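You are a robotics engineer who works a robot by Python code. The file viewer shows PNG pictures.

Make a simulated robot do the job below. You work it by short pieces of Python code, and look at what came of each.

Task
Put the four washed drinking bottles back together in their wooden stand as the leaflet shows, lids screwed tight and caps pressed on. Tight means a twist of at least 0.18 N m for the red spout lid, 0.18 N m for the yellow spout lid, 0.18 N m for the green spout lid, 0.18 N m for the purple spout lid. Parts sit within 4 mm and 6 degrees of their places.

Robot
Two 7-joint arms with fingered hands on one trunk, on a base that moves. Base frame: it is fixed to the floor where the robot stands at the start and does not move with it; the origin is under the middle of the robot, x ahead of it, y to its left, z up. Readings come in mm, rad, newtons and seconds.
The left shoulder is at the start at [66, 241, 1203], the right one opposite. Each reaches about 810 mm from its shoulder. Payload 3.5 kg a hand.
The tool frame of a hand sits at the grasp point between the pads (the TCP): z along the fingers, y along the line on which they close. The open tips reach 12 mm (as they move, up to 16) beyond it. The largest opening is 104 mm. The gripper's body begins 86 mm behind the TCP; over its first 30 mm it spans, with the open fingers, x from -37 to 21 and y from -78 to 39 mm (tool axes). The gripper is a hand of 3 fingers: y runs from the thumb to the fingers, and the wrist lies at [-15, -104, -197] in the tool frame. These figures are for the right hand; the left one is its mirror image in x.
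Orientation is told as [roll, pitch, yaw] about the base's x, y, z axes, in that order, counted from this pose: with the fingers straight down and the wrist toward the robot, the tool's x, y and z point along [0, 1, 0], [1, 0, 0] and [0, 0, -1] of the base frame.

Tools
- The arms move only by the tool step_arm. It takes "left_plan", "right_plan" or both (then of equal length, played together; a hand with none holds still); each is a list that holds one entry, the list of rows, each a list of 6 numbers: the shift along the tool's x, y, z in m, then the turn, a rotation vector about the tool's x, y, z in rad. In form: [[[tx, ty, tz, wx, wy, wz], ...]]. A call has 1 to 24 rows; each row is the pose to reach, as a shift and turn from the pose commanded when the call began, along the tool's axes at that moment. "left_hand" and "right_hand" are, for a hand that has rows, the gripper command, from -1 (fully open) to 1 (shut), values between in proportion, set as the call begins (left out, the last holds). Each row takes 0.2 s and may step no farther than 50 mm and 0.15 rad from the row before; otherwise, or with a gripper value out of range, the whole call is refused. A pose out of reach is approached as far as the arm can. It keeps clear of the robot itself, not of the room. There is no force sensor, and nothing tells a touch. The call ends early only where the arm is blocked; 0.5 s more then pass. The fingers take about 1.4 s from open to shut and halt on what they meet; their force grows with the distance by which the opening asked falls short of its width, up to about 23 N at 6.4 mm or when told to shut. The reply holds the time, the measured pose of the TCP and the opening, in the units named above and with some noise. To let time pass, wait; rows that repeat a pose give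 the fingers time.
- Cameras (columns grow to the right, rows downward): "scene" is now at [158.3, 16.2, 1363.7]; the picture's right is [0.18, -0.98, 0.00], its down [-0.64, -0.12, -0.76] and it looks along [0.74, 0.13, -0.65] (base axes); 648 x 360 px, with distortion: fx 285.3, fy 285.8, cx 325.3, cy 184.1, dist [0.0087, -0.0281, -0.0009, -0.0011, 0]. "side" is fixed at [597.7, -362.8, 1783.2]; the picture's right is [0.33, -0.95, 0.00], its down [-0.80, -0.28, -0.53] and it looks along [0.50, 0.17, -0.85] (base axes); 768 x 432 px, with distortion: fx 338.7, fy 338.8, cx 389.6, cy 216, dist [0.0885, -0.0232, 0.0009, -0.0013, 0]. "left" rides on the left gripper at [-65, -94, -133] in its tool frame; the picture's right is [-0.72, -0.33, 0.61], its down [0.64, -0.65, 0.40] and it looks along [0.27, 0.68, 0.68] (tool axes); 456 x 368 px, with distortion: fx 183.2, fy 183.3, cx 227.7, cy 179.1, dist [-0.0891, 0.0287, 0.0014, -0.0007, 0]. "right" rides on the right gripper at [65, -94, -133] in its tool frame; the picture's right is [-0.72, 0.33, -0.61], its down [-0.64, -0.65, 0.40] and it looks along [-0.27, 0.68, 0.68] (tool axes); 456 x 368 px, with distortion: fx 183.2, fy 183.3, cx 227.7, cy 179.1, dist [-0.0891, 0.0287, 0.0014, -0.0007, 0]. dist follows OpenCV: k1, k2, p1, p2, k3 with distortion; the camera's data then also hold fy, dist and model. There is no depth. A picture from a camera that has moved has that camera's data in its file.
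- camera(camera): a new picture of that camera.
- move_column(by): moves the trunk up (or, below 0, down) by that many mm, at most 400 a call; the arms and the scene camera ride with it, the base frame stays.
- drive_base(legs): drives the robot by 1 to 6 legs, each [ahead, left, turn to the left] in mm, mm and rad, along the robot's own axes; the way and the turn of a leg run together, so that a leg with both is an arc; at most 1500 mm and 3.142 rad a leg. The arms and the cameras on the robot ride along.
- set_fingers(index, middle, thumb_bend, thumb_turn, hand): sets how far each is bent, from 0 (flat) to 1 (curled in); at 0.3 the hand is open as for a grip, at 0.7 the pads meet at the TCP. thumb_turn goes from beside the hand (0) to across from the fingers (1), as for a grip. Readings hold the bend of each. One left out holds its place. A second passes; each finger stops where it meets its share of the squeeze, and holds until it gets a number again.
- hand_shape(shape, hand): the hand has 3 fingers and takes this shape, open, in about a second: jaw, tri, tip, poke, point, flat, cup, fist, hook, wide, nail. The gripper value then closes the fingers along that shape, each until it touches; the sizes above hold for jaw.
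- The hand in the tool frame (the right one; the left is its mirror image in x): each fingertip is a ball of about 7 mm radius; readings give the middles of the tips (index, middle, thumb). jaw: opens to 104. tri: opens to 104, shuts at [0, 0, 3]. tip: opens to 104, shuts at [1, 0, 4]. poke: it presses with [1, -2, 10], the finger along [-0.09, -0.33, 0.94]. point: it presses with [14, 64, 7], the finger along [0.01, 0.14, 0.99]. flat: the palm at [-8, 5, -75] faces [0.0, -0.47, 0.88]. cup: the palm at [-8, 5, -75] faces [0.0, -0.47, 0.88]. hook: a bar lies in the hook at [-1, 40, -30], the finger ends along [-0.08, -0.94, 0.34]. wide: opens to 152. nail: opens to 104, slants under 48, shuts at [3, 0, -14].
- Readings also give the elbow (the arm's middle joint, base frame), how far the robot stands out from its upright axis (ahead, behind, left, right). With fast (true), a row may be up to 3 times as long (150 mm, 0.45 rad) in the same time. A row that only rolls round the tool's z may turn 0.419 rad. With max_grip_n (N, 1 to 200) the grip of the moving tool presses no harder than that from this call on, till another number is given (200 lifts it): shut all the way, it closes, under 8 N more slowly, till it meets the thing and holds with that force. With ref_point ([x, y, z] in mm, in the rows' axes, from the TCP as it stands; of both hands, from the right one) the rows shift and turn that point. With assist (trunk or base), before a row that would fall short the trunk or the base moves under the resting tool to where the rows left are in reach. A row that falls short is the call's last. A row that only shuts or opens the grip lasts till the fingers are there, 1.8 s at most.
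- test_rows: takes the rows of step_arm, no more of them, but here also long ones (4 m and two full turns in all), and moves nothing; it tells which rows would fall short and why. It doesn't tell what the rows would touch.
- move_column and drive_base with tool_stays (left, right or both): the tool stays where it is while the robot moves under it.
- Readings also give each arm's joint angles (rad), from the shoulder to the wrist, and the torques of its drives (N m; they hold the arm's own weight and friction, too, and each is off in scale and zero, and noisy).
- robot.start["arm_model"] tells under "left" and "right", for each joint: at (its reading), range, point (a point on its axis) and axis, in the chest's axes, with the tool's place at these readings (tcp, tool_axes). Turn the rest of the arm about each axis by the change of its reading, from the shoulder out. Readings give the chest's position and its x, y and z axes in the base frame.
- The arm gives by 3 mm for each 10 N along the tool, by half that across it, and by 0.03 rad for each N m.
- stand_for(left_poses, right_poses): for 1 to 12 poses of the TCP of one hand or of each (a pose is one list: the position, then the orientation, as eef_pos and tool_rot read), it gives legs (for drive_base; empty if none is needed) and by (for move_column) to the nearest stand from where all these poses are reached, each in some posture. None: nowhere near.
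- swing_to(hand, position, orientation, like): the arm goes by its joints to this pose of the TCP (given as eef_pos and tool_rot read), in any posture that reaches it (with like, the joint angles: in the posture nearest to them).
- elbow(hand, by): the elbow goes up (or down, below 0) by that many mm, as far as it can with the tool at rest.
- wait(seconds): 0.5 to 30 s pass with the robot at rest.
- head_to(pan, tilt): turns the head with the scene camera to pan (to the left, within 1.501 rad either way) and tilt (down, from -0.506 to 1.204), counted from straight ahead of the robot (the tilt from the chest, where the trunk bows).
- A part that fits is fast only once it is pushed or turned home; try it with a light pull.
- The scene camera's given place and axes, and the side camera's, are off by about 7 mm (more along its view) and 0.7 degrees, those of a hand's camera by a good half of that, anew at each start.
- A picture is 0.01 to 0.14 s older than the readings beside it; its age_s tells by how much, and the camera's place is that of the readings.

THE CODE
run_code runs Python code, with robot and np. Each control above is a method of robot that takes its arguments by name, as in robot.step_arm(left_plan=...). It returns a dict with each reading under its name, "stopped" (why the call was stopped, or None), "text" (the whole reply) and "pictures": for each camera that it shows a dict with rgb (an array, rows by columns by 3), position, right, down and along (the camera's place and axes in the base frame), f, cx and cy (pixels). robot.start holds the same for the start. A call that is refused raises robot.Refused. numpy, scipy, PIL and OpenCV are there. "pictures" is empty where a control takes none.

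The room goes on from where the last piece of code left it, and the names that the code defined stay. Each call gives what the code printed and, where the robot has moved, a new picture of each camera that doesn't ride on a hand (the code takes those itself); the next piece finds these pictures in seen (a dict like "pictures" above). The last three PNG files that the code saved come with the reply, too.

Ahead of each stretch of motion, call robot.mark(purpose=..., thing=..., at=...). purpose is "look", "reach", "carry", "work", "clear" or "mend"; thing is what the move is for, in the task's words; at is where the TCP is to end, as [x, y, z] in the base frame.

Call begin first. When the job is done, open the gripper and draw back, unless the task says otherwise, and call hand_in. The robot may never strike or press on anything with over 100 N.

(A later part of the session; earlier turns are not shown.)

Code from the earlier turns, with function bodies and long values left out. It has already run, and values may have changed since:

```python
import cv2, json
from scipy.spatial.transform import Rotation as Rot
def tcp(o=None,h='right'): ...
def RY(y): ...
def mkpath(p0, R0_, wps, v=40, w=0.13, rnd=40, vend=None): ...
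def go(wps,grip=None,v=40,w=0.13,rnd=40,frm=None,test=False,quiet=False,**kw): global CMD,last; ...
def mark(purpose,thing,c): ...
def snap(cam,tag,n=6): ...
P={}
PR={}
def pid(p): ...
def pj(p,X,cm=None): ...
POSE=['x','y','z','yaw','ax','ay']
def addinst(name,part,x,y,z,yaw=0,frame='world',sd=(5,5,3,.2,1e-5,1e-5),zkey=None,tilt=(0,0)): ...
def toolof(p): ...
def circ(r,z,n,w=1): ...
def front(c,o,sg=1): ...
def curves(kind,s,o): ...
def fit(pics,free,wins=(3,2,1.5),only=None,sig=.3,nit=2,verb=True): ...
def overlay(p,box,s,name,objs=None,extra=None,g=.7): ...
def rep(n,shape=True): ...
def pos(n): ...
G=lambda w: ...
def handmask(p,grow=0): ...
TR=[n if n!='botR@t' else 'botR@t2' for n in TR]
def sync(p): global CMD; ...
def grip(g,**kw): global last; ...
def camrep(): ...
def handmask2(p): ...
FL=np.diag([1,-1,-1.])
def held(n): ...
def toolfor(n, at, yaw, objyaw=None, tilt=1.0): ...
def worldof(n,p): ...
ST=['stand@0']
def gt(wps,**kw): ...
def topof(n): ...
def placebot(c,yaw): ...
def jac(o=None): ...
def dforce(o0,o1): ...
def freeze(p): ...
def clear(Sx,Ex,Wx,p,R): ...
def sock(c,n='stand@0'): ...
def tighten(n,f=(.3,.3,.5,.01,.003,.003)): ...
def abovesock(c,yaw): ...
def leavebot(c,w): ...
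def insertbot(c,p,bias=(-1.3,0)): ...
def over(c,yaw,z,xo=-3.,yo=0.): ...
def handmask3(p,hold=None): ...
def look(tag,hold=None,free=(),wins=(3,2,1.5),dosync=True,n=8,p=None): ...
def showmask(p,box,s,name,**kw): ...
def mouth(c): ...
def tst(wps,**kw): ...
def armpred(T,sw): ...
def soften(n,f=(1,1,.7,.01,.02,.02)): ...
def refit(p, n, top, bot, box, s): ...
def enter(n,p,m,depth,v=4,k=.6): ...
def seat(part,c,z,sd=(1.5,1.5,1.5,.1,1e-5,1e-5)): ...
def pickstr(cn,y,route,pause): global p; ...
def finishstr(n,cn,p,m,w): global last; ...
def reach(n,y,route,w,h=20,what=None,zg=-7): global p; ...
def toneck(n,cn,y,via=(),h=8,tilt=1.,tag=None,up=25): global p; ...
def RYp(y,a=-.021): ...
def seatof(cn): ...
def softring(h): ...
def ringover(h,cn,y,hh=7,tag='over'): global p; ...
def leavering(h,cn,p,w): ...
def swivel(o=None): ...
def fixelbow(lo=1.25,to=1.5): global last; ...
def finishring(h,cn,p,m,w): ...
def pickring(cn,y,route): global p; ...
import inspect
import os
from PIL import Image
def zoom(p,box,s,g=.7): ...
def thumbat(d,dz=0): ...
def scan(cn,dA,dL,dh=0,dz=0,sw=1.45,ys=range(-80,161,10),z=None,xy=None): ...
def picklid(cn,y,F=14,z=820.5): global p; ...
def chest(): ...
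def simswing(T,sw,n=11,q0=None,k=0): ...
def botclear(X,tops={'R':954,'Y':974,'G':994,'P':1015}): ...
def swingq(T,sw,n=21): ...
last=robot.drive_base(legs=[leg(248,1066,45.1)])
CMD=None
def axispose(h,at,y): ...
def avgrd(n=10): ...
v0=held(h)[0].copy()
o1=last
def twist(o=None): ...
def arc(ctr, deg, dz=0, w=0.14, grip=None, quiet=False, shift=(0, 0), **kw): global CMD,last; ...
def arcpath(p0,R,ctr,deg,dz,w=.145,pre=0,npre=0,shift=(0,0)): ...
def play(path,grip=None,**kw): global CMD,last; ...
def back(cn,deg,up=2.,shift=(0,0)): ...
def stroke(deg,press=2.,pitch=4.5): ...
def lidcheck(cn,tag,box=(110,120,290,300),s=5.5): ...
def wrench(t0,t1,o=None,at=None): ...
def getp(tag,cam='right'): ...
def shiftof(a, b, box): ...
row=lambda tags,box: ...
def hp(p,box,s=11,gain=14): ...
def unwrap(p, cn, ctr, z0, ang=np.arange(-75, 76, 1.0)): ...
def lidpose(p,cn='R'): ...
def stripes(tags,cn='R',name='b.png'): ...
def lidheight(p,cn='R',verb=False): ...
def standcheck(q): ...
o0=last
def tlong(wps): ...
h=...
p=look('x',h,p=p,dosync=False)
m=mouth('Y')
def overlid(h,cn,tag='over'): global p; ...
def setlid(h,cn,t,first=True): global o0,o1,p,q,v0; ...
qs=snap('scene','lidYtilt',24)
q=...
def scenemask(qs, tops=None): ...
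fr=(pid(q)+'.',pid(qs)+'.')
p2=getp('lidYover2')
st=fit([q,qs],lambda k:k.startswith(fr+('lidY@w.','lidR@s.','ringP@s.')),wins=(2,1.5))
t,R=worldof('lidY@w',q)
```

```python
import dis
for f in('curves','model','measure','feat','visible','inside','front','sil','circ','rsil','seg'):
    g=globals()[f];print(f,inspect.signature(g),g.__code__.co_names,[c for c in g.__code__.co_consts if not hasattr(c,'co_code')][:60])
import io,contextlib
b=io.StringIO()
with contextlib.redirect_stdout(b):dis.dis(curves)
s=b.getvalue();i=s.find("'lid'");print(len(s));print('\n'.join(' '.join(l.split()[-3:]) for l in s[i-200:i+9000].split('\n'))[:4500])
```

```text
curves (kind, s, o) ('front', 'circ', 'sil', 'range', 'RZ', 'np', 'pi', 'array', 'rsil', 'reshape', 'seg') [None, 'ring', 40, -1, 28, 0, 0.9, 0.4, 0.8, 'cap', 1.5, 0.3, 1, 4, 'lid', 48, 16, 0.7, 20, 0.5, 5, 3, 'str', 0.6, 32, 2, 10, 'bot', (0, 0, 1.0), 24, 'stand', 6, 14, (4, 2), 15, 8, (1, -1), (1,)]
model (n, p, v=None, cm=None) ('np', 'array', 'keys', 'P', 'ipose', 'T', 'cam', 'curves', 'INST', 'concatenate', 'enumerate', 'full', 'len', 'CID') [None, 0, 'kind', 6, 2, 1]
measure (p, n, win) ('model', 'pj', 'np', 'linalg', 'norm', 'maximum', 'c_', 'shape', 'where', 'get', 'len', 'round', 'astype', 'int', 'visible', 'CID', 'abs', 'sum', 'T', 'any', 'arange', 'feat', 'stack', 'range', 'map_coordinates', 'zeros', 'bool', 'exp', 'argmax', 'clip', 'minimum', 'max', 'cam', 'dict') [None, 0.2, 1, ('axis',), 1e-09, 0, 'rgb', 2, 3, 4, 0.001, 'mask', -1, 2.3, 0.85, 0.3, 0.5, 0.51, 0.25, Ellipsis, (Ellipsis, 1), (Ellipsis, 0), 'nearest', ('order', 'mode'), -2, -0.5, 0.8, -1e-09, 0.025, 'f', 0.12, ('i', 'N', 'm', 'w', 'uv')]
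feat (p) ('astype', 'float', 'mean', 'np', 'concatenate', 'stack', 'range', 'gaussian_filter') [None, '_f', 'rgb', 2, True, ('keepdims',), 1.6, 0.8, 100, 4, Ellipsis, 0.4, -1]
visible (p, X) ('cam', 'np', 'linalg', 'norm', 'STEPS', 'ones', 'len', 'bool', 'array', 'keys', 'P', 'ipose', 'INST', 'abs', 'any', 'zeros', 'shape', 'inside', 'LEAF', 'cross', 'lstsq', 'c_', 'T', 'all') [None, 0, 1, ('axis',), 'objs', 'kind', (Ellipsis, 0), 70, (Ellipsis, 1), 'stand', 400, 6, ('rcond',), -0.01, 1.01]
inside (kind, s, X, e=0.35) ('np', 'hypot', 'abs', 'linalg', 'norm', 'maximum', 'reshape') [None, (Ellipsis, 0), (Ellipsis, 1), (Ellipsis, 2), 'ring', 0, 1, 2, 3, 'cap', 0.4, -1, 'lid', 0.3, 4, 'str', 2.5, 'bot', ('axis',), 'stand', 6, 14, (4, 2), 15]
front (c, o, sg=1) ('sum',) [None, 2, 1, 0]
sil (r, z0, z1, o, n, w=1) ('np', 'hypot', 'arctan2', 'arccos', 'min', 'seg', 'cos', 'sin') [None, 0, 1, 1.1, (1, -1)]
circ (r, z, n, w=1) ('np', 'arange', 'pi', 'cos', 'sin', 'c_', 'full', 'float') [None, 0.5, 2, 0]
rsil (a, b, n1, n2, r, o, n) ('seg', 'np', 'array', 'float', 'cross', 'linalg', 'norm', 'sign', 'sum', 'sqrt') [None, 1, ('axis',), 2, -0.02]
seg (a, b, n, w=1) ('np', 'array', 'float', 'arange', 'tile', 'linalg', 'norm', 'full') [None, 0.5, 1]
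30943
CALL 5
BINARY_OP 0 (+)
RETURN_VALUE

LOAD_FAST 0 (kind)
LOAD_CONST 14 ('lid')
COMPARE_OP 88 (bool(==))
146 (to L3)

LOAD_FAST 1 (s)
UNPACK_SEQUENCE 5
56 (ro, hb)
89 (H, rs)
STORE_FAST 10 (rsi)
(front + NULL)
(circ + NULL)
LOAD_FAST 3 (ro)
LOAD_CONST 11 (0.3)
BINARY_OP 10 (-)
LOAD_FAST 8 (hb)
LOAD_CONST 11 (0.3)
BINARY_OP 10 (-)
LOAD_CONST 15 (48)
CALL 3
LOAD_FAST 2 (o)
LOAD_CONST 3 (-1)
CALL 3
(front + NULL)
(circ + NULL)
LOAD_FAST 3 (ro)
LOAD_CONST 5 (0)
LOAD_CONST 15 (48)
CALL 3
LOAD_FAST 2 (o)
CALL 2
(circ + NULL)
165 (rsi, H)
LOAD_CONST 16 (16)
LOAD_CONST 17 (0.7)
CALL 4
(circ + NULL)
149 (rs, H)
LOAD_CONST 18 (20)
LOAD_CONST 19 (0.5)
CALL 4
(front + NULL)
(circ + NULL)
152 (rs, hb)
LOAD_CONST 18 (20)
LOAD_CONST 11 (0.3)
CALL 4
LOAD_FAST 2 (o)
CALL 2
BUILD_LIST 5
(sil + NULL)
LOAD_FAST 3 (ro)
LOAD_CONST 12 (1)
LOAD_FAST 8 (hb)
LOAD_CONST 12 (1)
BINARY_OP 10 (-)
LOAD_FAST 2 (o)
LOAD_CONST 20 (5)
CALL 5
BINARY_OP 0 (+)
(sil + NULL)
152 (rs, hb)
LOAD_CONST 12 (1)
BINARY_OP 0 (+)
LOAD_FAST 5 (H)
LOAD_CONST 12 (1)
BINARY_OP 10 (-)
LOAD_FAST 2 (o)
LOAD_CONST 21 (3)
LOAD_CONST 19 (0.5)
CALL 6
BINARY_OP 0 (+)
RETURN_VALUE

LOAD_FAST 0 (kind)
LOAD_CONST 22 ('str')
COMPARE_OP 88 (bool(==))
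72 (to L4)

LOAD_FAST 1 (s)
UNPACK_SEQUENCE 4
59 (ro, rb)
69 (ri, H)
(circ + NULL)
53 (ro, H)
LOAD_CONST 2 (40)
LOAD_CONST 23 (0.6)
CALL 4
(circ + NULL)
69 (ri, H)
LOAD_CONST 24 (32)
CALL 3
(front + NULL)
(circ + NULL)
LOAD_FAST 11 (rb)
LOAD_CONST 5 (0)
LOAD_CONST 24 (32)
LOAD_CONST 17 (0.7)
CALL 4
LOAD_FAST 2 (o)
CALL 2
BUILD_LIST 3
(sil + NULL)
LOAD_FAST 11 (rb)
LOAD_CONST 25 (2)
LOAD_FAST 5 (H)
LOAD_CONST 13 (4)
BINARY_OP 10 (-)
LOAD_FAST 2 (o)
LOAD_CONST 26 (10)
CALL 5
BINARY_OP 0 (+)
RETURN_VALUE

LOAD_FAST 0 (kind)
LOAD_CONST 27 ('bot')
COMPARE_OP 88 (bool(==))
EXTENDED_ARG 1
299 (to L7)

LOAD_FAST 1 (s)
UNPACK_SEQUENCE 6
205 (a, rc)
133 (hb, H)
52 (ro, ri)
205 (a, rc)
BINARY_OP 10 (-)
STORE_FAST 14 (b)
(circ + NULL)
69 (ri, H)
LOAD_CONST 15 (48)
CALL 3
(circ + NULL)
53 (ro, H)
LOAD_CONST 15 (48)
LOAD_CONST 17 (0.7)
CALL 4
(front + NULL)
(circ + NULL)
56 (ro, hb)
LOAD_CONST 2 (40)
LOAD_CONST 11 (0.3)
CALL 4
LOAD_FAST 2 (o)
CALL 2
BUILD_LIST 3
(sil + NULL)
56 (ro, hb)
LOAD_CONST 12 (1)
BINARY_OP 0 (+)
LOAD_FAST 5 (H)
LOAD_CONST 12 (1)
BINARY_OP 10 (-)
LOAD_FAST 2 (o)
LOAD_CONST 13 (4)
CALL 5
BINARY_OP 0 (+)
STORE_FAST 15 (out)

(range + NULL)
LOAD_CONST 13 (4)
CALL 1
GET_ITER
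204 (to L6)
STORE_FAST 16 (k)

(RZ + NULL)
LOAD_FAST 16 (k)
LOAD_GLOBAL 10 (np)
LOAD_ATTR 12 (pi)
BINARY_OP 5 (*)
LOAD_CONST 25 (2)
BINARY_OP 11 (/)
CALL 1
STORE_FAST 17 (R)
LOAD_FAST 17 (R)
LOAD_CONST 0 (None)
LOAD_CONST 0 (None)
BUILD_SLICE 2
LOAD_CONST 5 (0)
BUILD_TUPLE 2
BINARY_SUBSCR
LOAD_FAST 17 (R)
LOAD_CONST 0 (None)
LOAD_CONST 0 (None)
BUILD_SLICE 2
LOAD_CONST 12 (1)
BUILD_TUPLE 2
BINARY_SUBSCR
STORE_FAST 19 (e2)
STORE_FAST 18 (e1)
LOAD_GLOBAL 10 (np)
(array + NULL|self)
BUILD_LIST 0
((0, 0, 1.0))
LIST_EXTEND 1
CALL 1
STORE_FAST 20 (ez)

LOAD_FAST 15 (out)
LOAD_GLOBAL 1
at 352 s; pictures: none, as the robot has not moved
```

```python
if '_curves0' not in globals():_curves0=curves
def curves(kind,s,o):
    out=_curves0(kind,s,o)
    if kind=='lid':out=list(out)+[front(circ(s[0]-.2,s[1]-.2,48,.7),o)]
    return out
tp=[getp(t_) for t_ in('lidRpre','lidYpre','ringPpre','ringPlift','lidRlift','lidYlift')]
svo=[list(x['objs']) for x in tp]
for x in tp:x['objs']=[n for n in x['objs'] if n.endswith('@t') or '#' in n]
for cn in'RYGP':
    for k in('hb','H','rs','rsi','ro'):PR['lid%s.%s'%(cn,k)]=(P['lid%s.%s'%(cn,k)],.5)
    P['lid%s@t.z'%cn]=804.0;PR['lid%s@t.z'%cn]=(804,.3)
po=getp('lidRout')
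st=fit(tp+[po],lambda k:k.startswith(tuple(pid(x)+'.' for x in tp)) or (k.startswith('lid') and '/' not in k and '@h' not in k and '@w' not in k and not k.endswith(('.ax','.ay','.yaw'))) or (k.startswith('cap') and '@t' in k and k.endswith(('.x','.y','.z'))),wins=(2,1.5))
print({k:round(float(v),2) for k,v in P.items() if k.startswith('lid') and '@' not in k and '/' not in k});print({n:pos(n).round(1) for n in TR+['lidY@t','lidR@t','lidR@s']})
for k,s in zip(POSE,(4,4,4,.01,.3,.3)):PR['lidY@w.'+k]=(P['lidY@w.'+k],s)
P['lidY@w.z']+=1.5
st=fit([q,qs],lambda k:k.startswith('lidY@w.'),wins=(4,3,2,1.5),only=['lidY@w']);rep('lidY@w',False)
t,R=worldof('lidY@w',q);print(t-m,R[:,2],{k:(v[0],round(float(v[1]),2)) for k,v in st.items()})
overlay(q,(170,180,260,255),11,'a.png',g=.7);overlay(qs,(180,130,235,175),16,'b.png',g=.7)
```

```text
lidRpre/right 392 rms 0.31 dpic [ 0.828  0.06  -0.364  0.553  1.998  0.015]
lidYpre/right 274 rms 0.43 dpic [-0.624  0.529 -0.49  -0.144 -1.16  -1.864]
ringPpre/right 202 rms 0.40 dpic [-0.905 -0.215  0.082 -0.113 -1.295  0.646]
ringPlift/right 149 rms 0.46 dpic [ 0.002 -0.183  0.059 -0.054 -0.371 -0.691]
lidRlift/right 281 rms 0.27 dpic [ 0.8    0.052  0.248 -0.541  2.367  0.872]
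lidYlift/right 177 rms 0.37 dpic [ 0.096 -0.522  0.482  0.458  0.738  0.546]
lidRout/right 776 rms 0.46 dpic [ 0.671 -0.129  0.844 -1.86  -1.556 -1.922]
{'lidR.ro': 22.28, 'lidR.hb': 21.02, 'lidR.H': 33.58, 'lidR.rs': 7.48, 'lidR.rsi': 4.19, 'lidY.ro': 24.83, 'lidY.hb': 21.0, 'lidY.H': 33.63, 'lidY.rs': 8.14, 'lidY.rsi': 5.41, 'lidG.ro': 27.1, 'lidG.hb': 21.55, 'lidG.H': 33.83, 'lidG.rs': 9.02, 'lidG.rsi': 6.37, 'lidP.ro': 29.83, 'lidP.hb': 21.14, 'lidP.H': 33.61, 'lidP.rs': 10.21, 'lidP.rsi': 7.46}
{'lidG@t': array([592. , 684.4, 804.4]), 'lidP@t': array([790.9, 681.4, 804.4]), 'capR@t': array([626.1, 745.4, 804.4]), 'capY@t': array([929.8, 698.1, 804.4]), 'capG@t': array([792.3, 619.9, 804.4]), 'capP@t': array([925.9, 428.6, 804.4]), 'lidY@t': array([773.7, 483.6, 804.4]), 'lidR@t': array([610. , 604.7, 804.4]), 'lidR@s': array([ 928.3, 1320.6,  937.8])}
lidYtilt/right 46 rms 0.62 dpic [-0.319  2.287  1.369  0.91   1.319 -0.924]
lidYtilt/scene 89 rms 0.63 dpic [-0.148  0.374 -0.159 -1.735 -1.276 -0.591]
lidY@w x=929.2(0.3) y=1233.8(0.3) z=969.6(0.3) yaw=-0.0000(10.0) ax=-0.1593(10.0) ay=0.2332(11.0)
[-0.239 -0.306  0.551] [0.23  0.157 0.96 ] {('lidYtilt/right', 'lidY@w'): (46, 0.62), ('lidYtilt/scene', 'lidY@w'): (89, 0.63)}
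at 352 s; pictures: a.png, b.png
```

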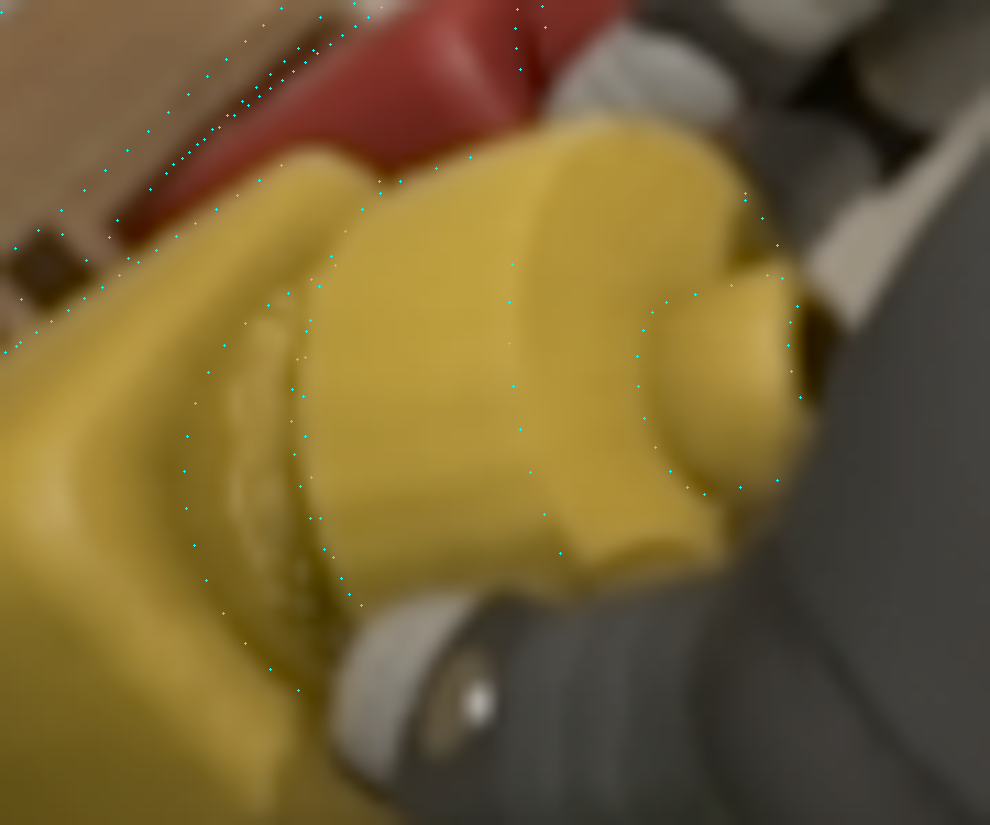

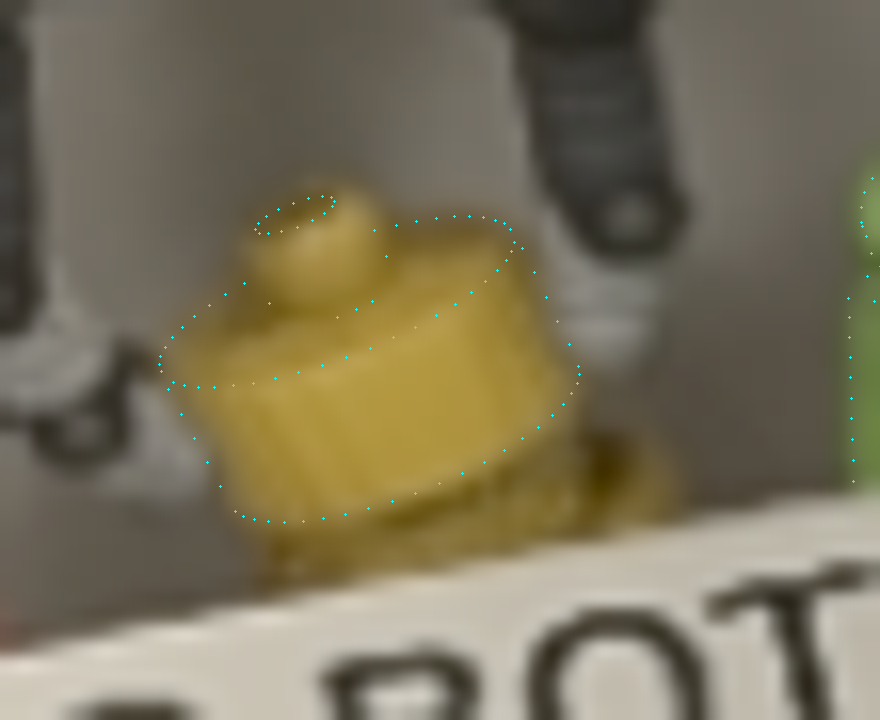

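```python
def sethand(h,w,p):
    t,R=worldof(w,p);a=toolof(p);tt=a[1].T@(t-a[0]);z=FL.T@a[1].T@R[:,2];cr=np.cross([0,0,1.],z);rv=cr*np.arcsin(np.linalg.norm(cr))/max(np.linalg.norm(cr),1e-9)
    for k,v in zip(POSE,(*tt,0,rv[0],rv[1])):P[h+'.'+k]=v
    tighten(h,(1,1,1,.01,.03,.03))
def turnabout(pose,pt,rv,d=(0,0,0)):
    Q=Rot.from_rotvec(rv).as_matrix();return (pt+Q@(pose[0]-pt)+d,Q@pose[1])
def both(h,cn,tag):
    global p,qs
    p=snap('right',tag,16);qs=snap('scene',tag,16);p['objs']=[x for x in ST if x!='ring%s@s'%cn]+[h];p['mask']=handmask3(p,h)
    others=[x for x in ST if x[:4] in('ring','lidR','lidY','lidG','lidP','botG','botP') and x[-3]!=cn and x[0]!='s'];qs['objs']=others+[h];qs['mask']=scenemask(qs)
    fit([p],lambda k:k.startswith(pid(p)+'.'),wins=(3,2,1.5),only=p['objs'][:-1],verb=False);fit([qs],lambda k:k.startswith(pid(qs)+'.'),wins=(3,2,1.5),only=others,verb=False)
    t,R=worldof(h,p);w='lid%s@w'%cn;cr=np.cross([0,0,1.],R[:,2]);addinst(w,'lid'+cn,*t,sd=(2,2,2,.01,.06,.06),tilt=(cr[0],cr[1]));p['objs'][-1]=w;qs['objs'][-1]=w
    st=fit([p,qs],lambda k:k.startswith(w+'.'),wins=(3,2,1.5),only=[w],verb=False);t2,R2=worldof(w,p)
    print('by grip',t-mouth(cn),R[:,2],'| by fit',t2-mouth(cn),R2[:,2],{k[0][-5:]:(v[0],round(float(v[1]),2)) for k,v in st.items()})
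    overlay(p,(160,170,270,265),9,'a.png',g=.7);u=pj(qs,t2).astype(int);overlay(qs,(u[0]-30,u[1]-28,u[0]+30,u[1]+14),15,'b.png',g=.7);return t2,R2
sethand(h,'lidY@w',q);t,R=worldof(h,q);print(t-m,R[:,2])
u=R[:2,2]/np.linalg.norm(R[:2,2]);u3=np.r_[u,0];axr=np.cross(R[:,2],[0,0,1.]);th0=np.arcsin(np.linalg.norm(axr));axr/=np.linalg.norm(axr)
near=t-22.5*np.array([u[0]*np.cos(th0),u[1]*np.cos(th0),-np.sin(th0)]);print(near-m)
mark('mend','yellow spout lid',CMD[0])
act=toolof(q);T1=turnabout(act,near,axr*np.radians(8.5),[0,0,1.2]);T2=turnabout(act,near,axr*th0,[0,0,-14]);print(armpred(T1,1.8),armpred(T2,1.8))
gt([(act[0]+[0,0,.5],act[1]),T1],v=4,w=.05,rnd=1);print(last['right_fingertips'])
t,R=both(h,'Y','lidYm1')
```

```text
[-0.239 -0.306  0.551] [0.23  0.157 0.96 ]
[-18.084 -12.492   6.822]
(504, {'up': 127, 'fore': 117, 'hand': 118, 'cam': 75, 'wall': 62, 'shelf': 115}) (480, {'up': 128, 'fore': 100, 'hand': 106, 'cam': 51, 'wall': 84, 'shelf': 122})
t 353.2 stop None tcp [ 925.6 1235.1  989.2] yaw 100.4 z-axis [ 0.128  0.09  -0.988] w 41.6 elbow [ 764.  901. 1227.] base [ 244.3 1068.2] 45.33 chest z 1207.8
   q [ 1.883  1.011 -1.967  1.25   2.269 -0.815 -1.056] tau [ 9.01 -1.63  5.   -1.44  0.64  0.21  0.09]
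   swivel 1.77 D 504 clear {'up': 124, 'fore': 115, 'hand': 118, 'cam': 75, 'wall': 62, 'shelf': 118}
[[5.8, 26.0, 4.0], [-11.4, 27.7, 4.2], [-0.6, -29.3, 3.5]]
by grip [1.098 0.01  5.584] [0.116 0.075 0.99 ] | by fit [ 1.693 -0.219  5.285] [0.036 0.054 0.998] {'right': (50, 0.6), 'scene': (95, 0.58)}
at 353 s; pictures: scene, side, a.png, b.png
```

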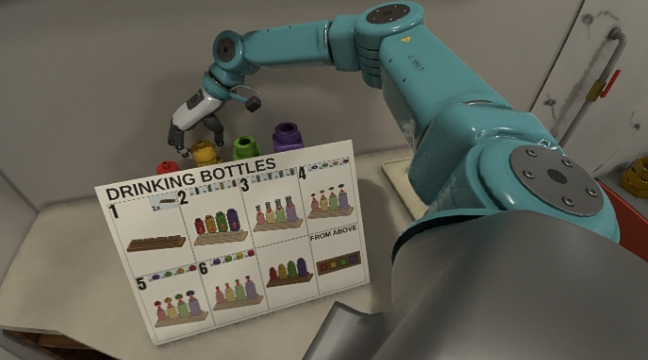

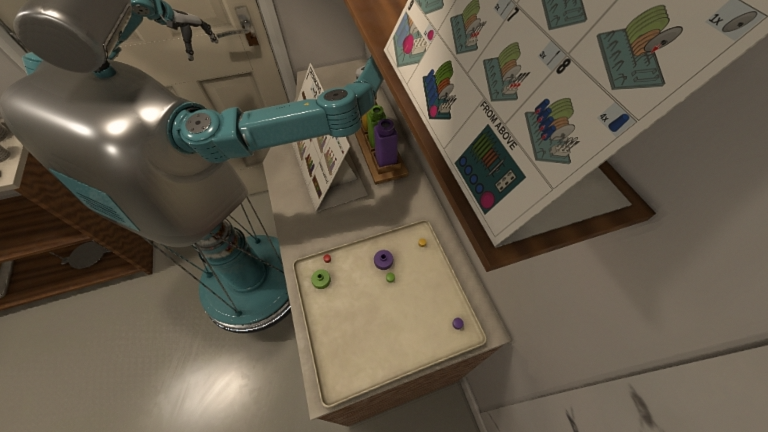

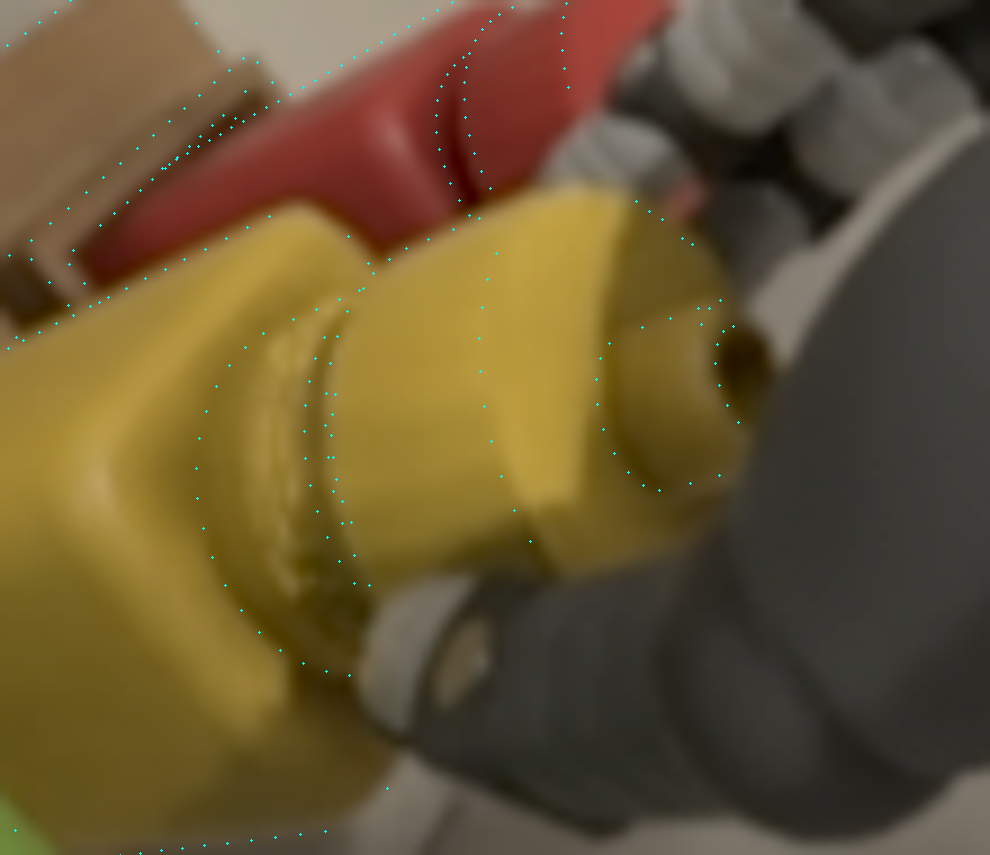

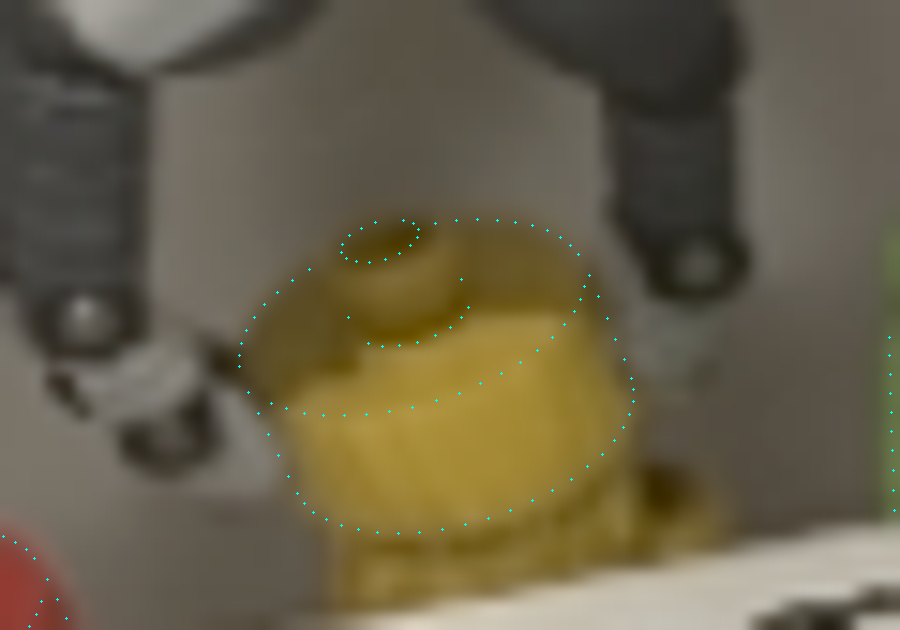

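```python
def lidtool(h,at,u,th):
    # tool pose that puts the held part's bottom centre at 'at' with its axis leaning th toward u
    t,Ro=held(h);R=CMD[1];a=R@Ro[:,2];want=np.r_[np.sin(th)*np.array(u),np.cos(th)];cr=np.cross(a,want)
    R=Rot.from_rotvec(cr*np.arcsin(np.linalg.norm(cr))/max(np.linalg.norm(cr),1e-9)).as_matrix()@R;return np.array(at,float)-R@t,R
sync(p);sethand(h,'lidY@w',p);u=np.array([np.cos(.7),np.sin(.7)]);o0=last;v0=held(h)[0].copy()
W=[lidtool(h,m+np.r_[a*u,z],u,np.radians(th)) for a,z,th in((.9,4.3,8),(-2.3,4.0,8),(-1.9,.4,0),(-.8,-3,0))]
gt(W,v=2.6,w=.045,rnd=.3);print('lag',tcp()[0]-CMD[0],last['right_fingertips'],wrench(o0['right_joint torques'],last['right_joint torques'])[0].round(2))
t,R=both(h,'Y','lidYm2')
```

```text
sync: actual-cmd [ 0.84 -0.07  0.59] [ 0.1  5.3 -2.7]  reading-actual [-2.06  0.52  0.61]
t 355.2 stop None tcp [ 924.5 1232.6  982.9] yaw 100.6 z-axis [ 0.168  0.146 -0.975] w 41.5 elbow [ 758.  888. 1224.] base [ 244.3 1068.2] 45.33 chest z 1211.0
   q [ 1.848  1.059 -1.958  1.323  2.267 -0.712 -1.098] tau [ 7.3  -1.51  4.26 -1.25  0.37 -0.02  0.06]
   swivel 1.77 D 493 clear {'up': 124, 'fore': 106, 'hand': 112, 'cam': 63, 'wall': 72, 'shelf': 123}
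lag [-0.309 -0.887  2.716] [[5.8, 26.0, 4.0], [-11.4, 27.7, 4.2], [-0.6, -29.3, 3.5]] [ 0.03 -0.02 -2.66 -0.02 -0.03  0.01]
by grip [ 0.257 -0.117 -1.965] [-0.006 -0.005  1.   ] | by fit [-0.158 -0.817 -0.779] [ 0.029 -0.029  0.999] {'right': (44, 0.53), 'scene': (93, 0.55)}
at 355 s; pictures: scene, side, a.png, b.png
```

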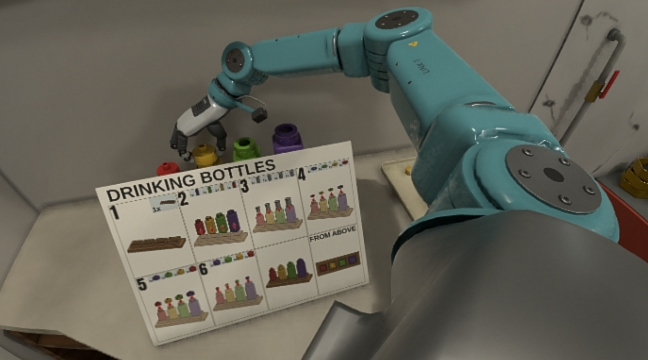

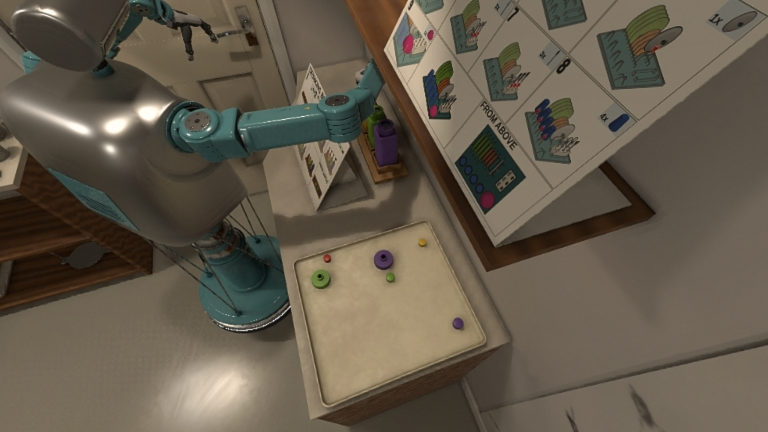

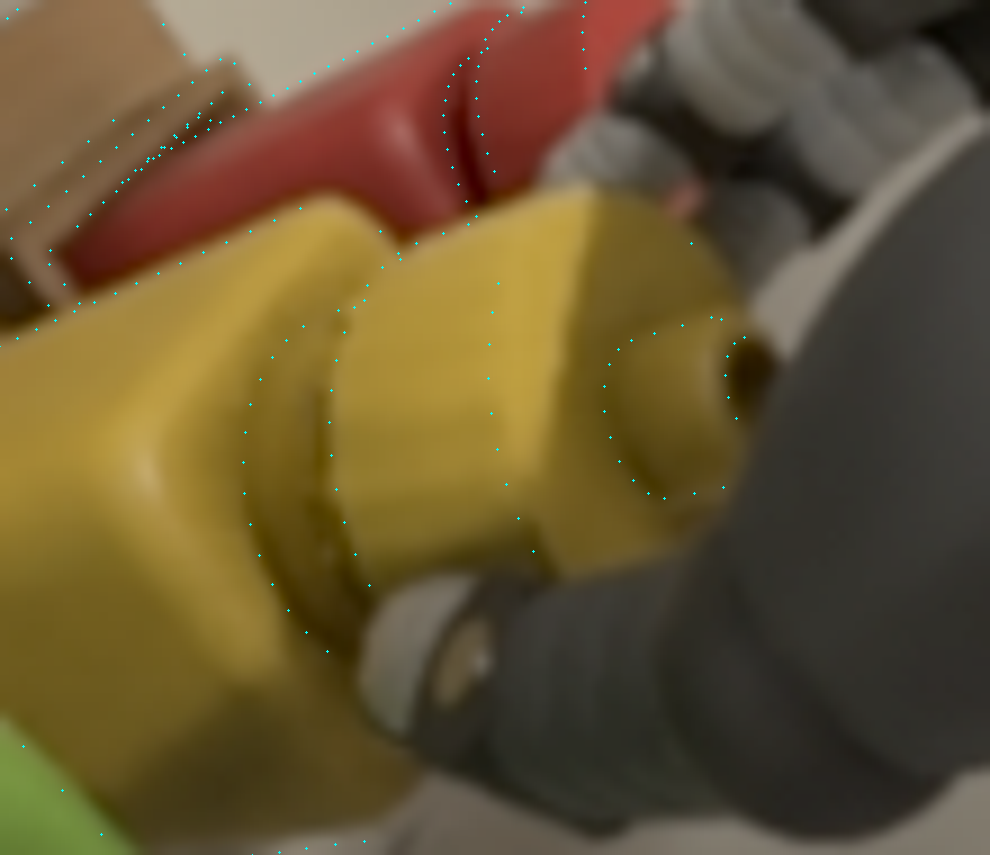

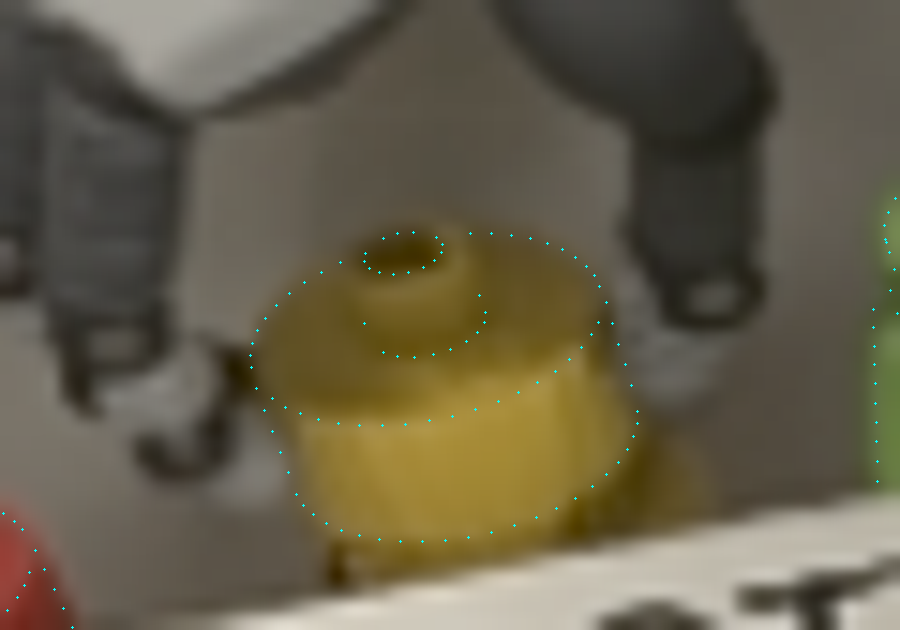

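```python
o1=last
go([(CMD[0]+[0,.3,-4],CMD[1])],v=3,rnd=1);print('lag',tcp()[0]-CMD[0],last['right_fingertips'],wrench(o1['right_joint torques'],last['right_joint torques'])[0].round(2))
t,R=both(h,'Y','lidYm3')
```

```text
t 356.3 stop None tcp [ 925.1 1232.5  975.4] yaw 100.6 z-axis [ 0.167  0.144 -0.975] w 39.9 elbow [ 762.  889. 1223.] base [ 244.3 1068.2] 45.33 chest z 1211.2
   q [ 1.833  1.056 -1.955  1.316  2.271 -0.707 -1.107] tau [ 9.45 -1.83  4.74 -1.73  0.51  0.23  0.19]
lag [ 0.207 -1.339 -0.784] [[5.6, 25.5, 4.0], [-11.4, 27.7, 4.2], [1.8, -29.7, 2.9]] [ 0.13 -0.13  2.8  -0.09  0.01 -0.17]
by grip [ 0.029 -0.754 -7.837] [-0.003 -0.001  1.   ] | by fit [-0.251 -0.351 -6.526] [ 0.031 -0.066  0.997] {'right': (43, 0.6), 'scene': (94, 0.61)}
at 356 s; pictures: scene, side, a.png, b.png
```

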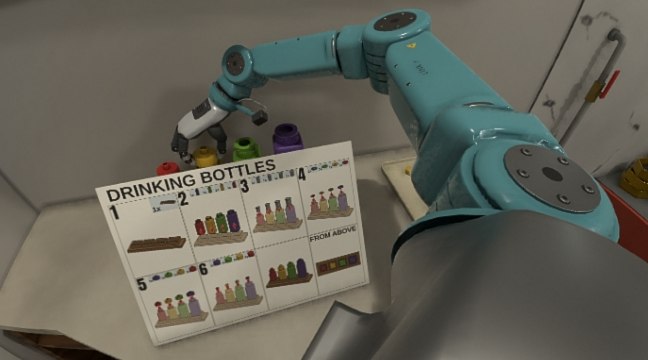

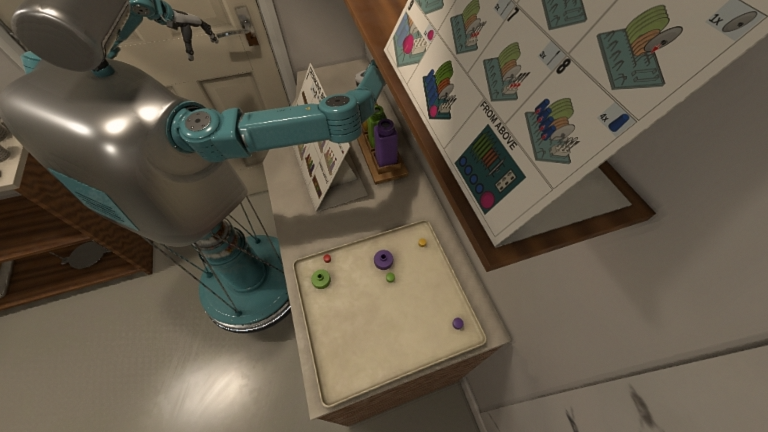

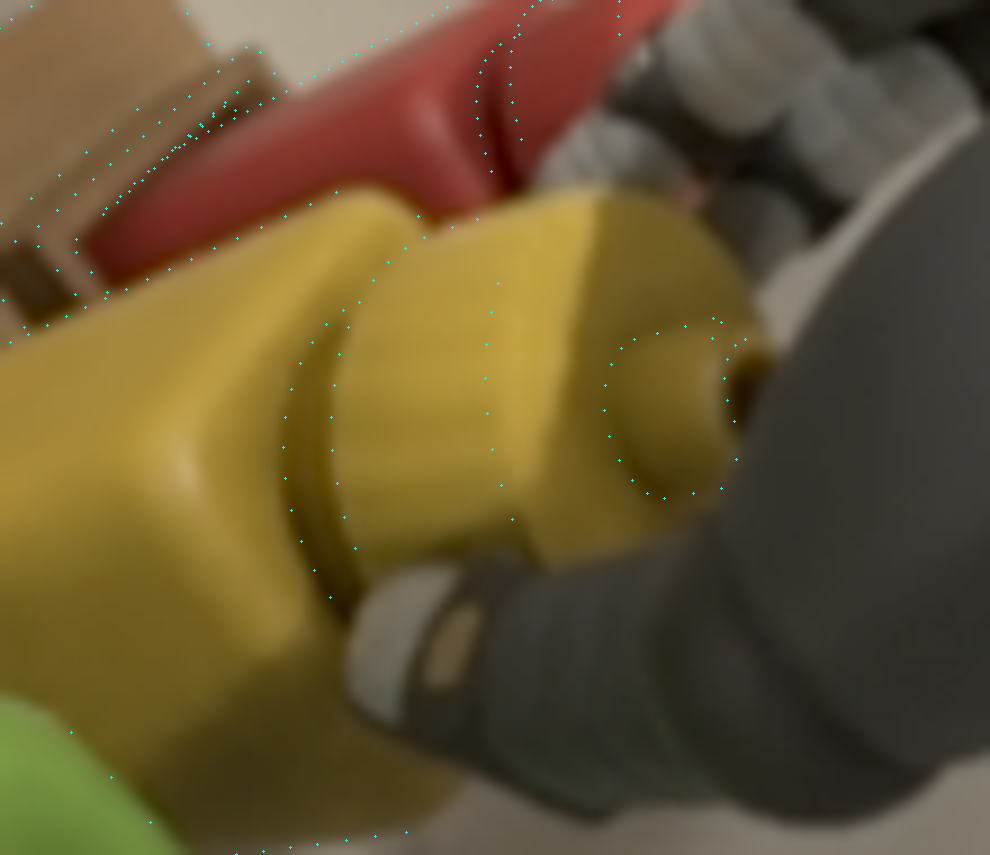

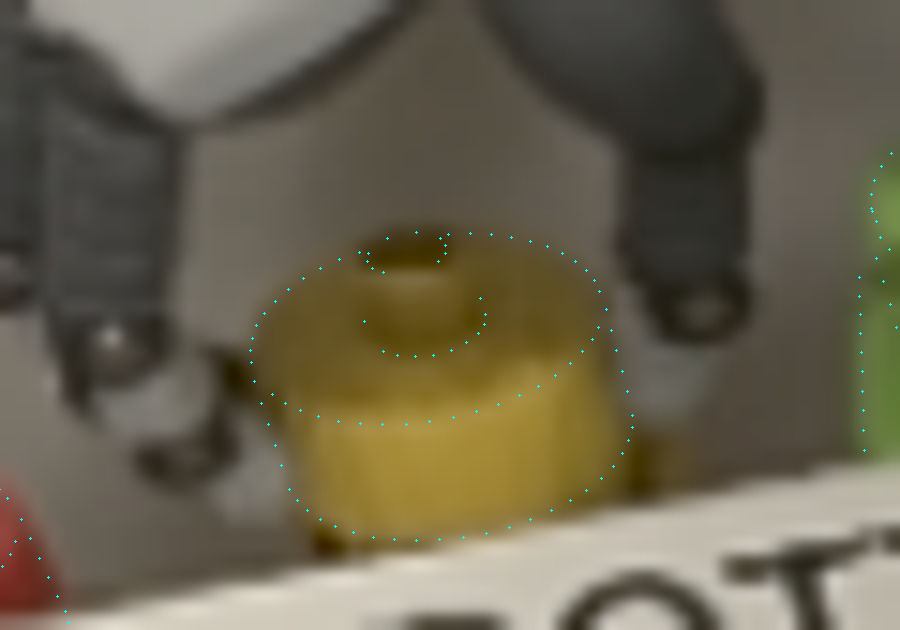

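```python
def regrip_pose(cn,y,zb,ctr=None):
    m=mouth(cn);c=m if ctr is None else ctr
    return over(c,y,m[2]+zb+15.5,-2.3,-1.8),RY(y)
ST.remove('ringY@s');T=regrip_pose('Y',100,-8)
p0,R_=CMD;path=[(p0+[0,0,.3],R_),(p0+[0,0,.6],R_)]+mkpath(p0+[0,0,.6],R_,[T],v=5,w=.07,rnd=1)
play(path,grip=G(2*P['lidY.ro']+12))
l='lidY@s';addinst(l,'lidY',m[0],m[1],m[2]-8,sd=(1.5,1.5,3,.01,.05,.05));ST.append(l)
def lidboth(cn,tag,dosync=True):
    l='lid%s@s'%cn;p=look(tag,free=[l,'bot%s@s'%cn],wins=(4,3,2,1.5),dosync=dosync,n=16);qs=snap('scene',tag,16)
    others=[x for x in ST if x[:4] in('ring','lidR','lidY','lidG','lidP','botG','botP') and x[-3]!=cn];qs['objs']=others+[l];qs['mask']=scenemask(qs)
    fit([qs],lambda k:k.startswith(pid(qs)+'.'),wins=(3,2,1.5),only=others,verb=False)
    st=fit([p,qs],lambda k:k.startswith(l+'.'),wins=(3,2,1.5),only=[l],verb=False);t2,R2=worldof(l,p)
    print('lid-mouth',t2-mouth(cn),R2[:,2],'in tool',toolof(p)[1].T@(t2-toolof(p)[0]),{k[0][-5:]:(v[0],round(float(v[1]),2)) for k,v in st.items()})
    overlay(p,(160,170,270,265),9,'a.png',g=.7);u=pj(qs,t2).astype(int);overlay(qs,(u[0]-30,u[1]-28,u[0]+30,u[1]+14),15,'b.png',g=.7);return p
p=lidboth('Y','lidYb0')
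```

```text
t 359.0 yaw 100.2 lag [-0.7 -0.9  0.3] rot [-2. -0.  3.] z 976.8 tau [10.51, -0.81, 4.41, -1.51, 0.58, 0.12, 0.19] w 64.2 [[5.8, 37.4, 3.6], [-10.9, 38.4, 4.2], [-0.1, -38.5, 3.9]]
   swivel 1.80 D 535 clear {'up': 114, 'fore': 112, 'hand': 129, 'cam': 93, 'wall': 37, 'shelf': 122}
lidYb0/right 533 rms 0.60 dpic [ 1.22   1.388  0.523  4.457  0.519 -3.499]
   poor fit: {'stand@0': 0.7, 'botG@s': 0.65, 'ringG@s': 0.64, 'lidR@s': 0.67}
lidY@s x=927.5(0.3) y=1233.7(0.6) z=959.2(0.6) ax=-0.0315(10.2) ay=0.0800(11.2)
botY@s x=928.5(0.2) y=1232.6(0.3) z=824.5(1.0) yaw=-0.0115(9.7)
   sync: actual-cmd [-0.01 -0.4  -0.1 ] [0.9 0.2 6.6]  reading-actual [-0.68 -0.46  0.38]
lid-mouth [-0.634  0.622 -8.979] [0.058 0.025 0.998] in tool [-0.719 -2.04  16.379] {'right': (70, 0.44), 'scene': (94, 0.61)}
at 359 s; pictures: scene, side, a.png, b.png
```

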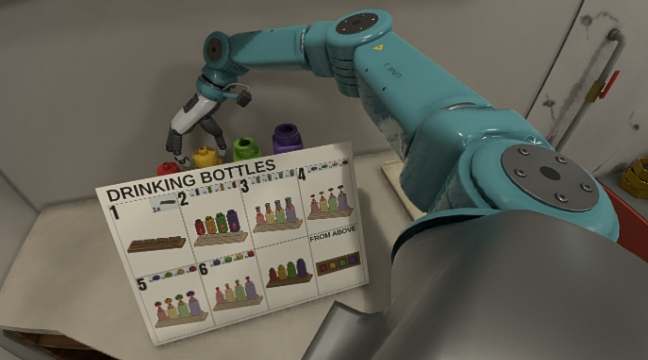

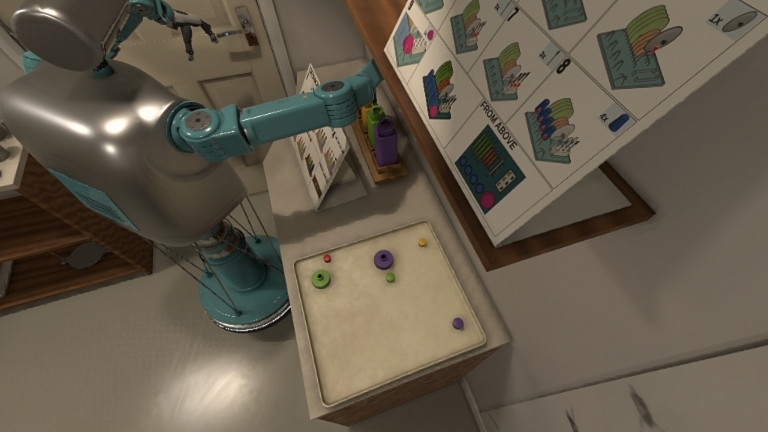

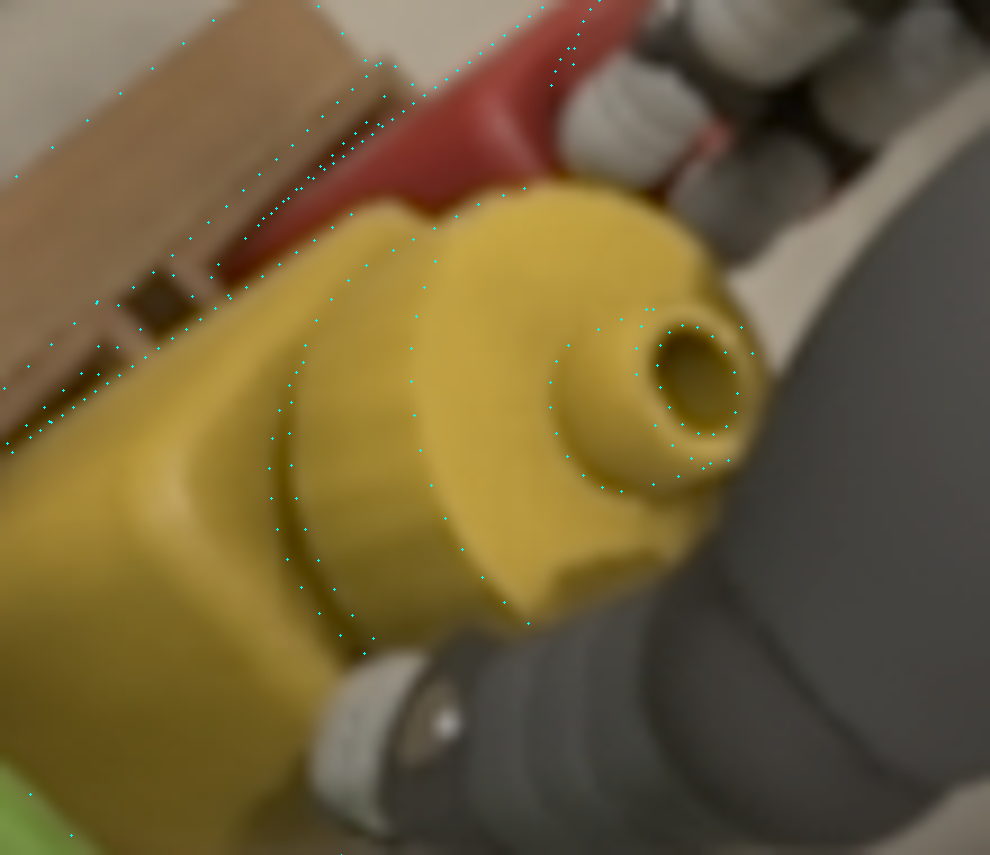

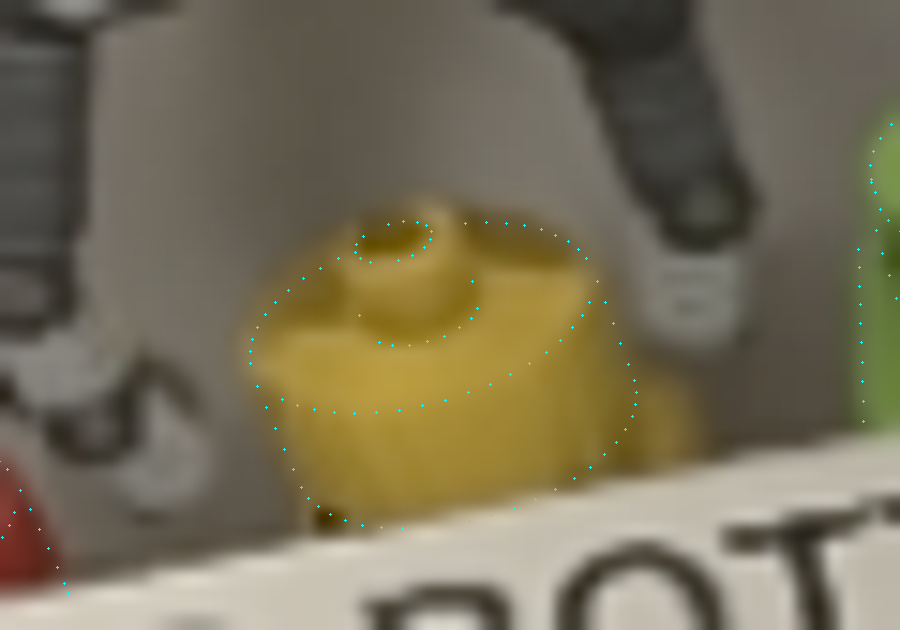

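```python
p=snap('right','lidYb0n',40);qs=snap('scene','lidYb0n',40);l='lidY@s'
p['objs']=list(ST);p['mask']=handmask3(p);fit([p],lambda k:k.startswith(pid(p)+'.'),wins=(3,2,1.5),only=[x for x in ST if x!=l])
others=['botG@s','botP@s','ringG@s','ringP@s','lidR@s'];qs['objs']=others+[l];qs['mask']=scenemask(qs);fit([qs],lambda k:k.startswith(pid(qs)+'.'),wins=(3,2,1.5),only=others)
ims=[]
for name,sd in(('level',1e-4),('free',.1)):
    for k,v,s in zip(POSE,(929,1234,961,0,0,0),(3,3,3,.01,sd,sd)):P[l+'.'+k]=v;PR[l+'.'+k]=(v,s)
    st=fit([p],lambda k:k.startswith(l+'.'),wins=(3,2,1.5,1.2),only=[l]);rep(l,False)
    overlay(p,(182,180,255,252),9,'c.png',g=.7,objs=[l]);a=np.array(Image.open('c.png'))[...,:3]
    u_=pj(qs,pos(l)).astype(int);overlay(qs,(182,133,229,170),14,'c.png',g=.7,objs=[l]);b=np.array(Image.open('c.png'))[...,:3]
    ims.append(np.concatenate([a,b[:,:a.shape[1]]],0))
Image.fromarray(np.concatenate(ims,1)).save('a.png');os.remove('c.png')
```

```text
lidYb0n/right 438 rms 0.69 dpic [ 1.193  0.377 -0.254  1.003  1.08  -2.603]
lidYb0n/scene 332 rms 0.46 dpic [ 0.128  0.406 -0.699 -2.18  -1.993  0.532]
lidYb0n/right 65 rms 0.55 dpic [ 1.193  0.377 -0.254  1.003  1.08  -2.603]
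lidY@s x=928.6(0.2) y=1232.1(0.5) z=962.4(0.7) yaw=0.0000(10.0) ax=-0.0000(0.1) ay=0.0000(0.1)
lidYb0n/right 65 rms 0.38 dpic [ 1.193  0.377 -0.254  1.003  1.08  -2.603]
lidY@s x=926.9(0.3) y=1233.2(0.6) z=959.9(0.7) yaw=-0.0000(10.0) ax=-0.0341(10.7) ay=0.0865(11.7)
at 359 s; pictures: a.png
```

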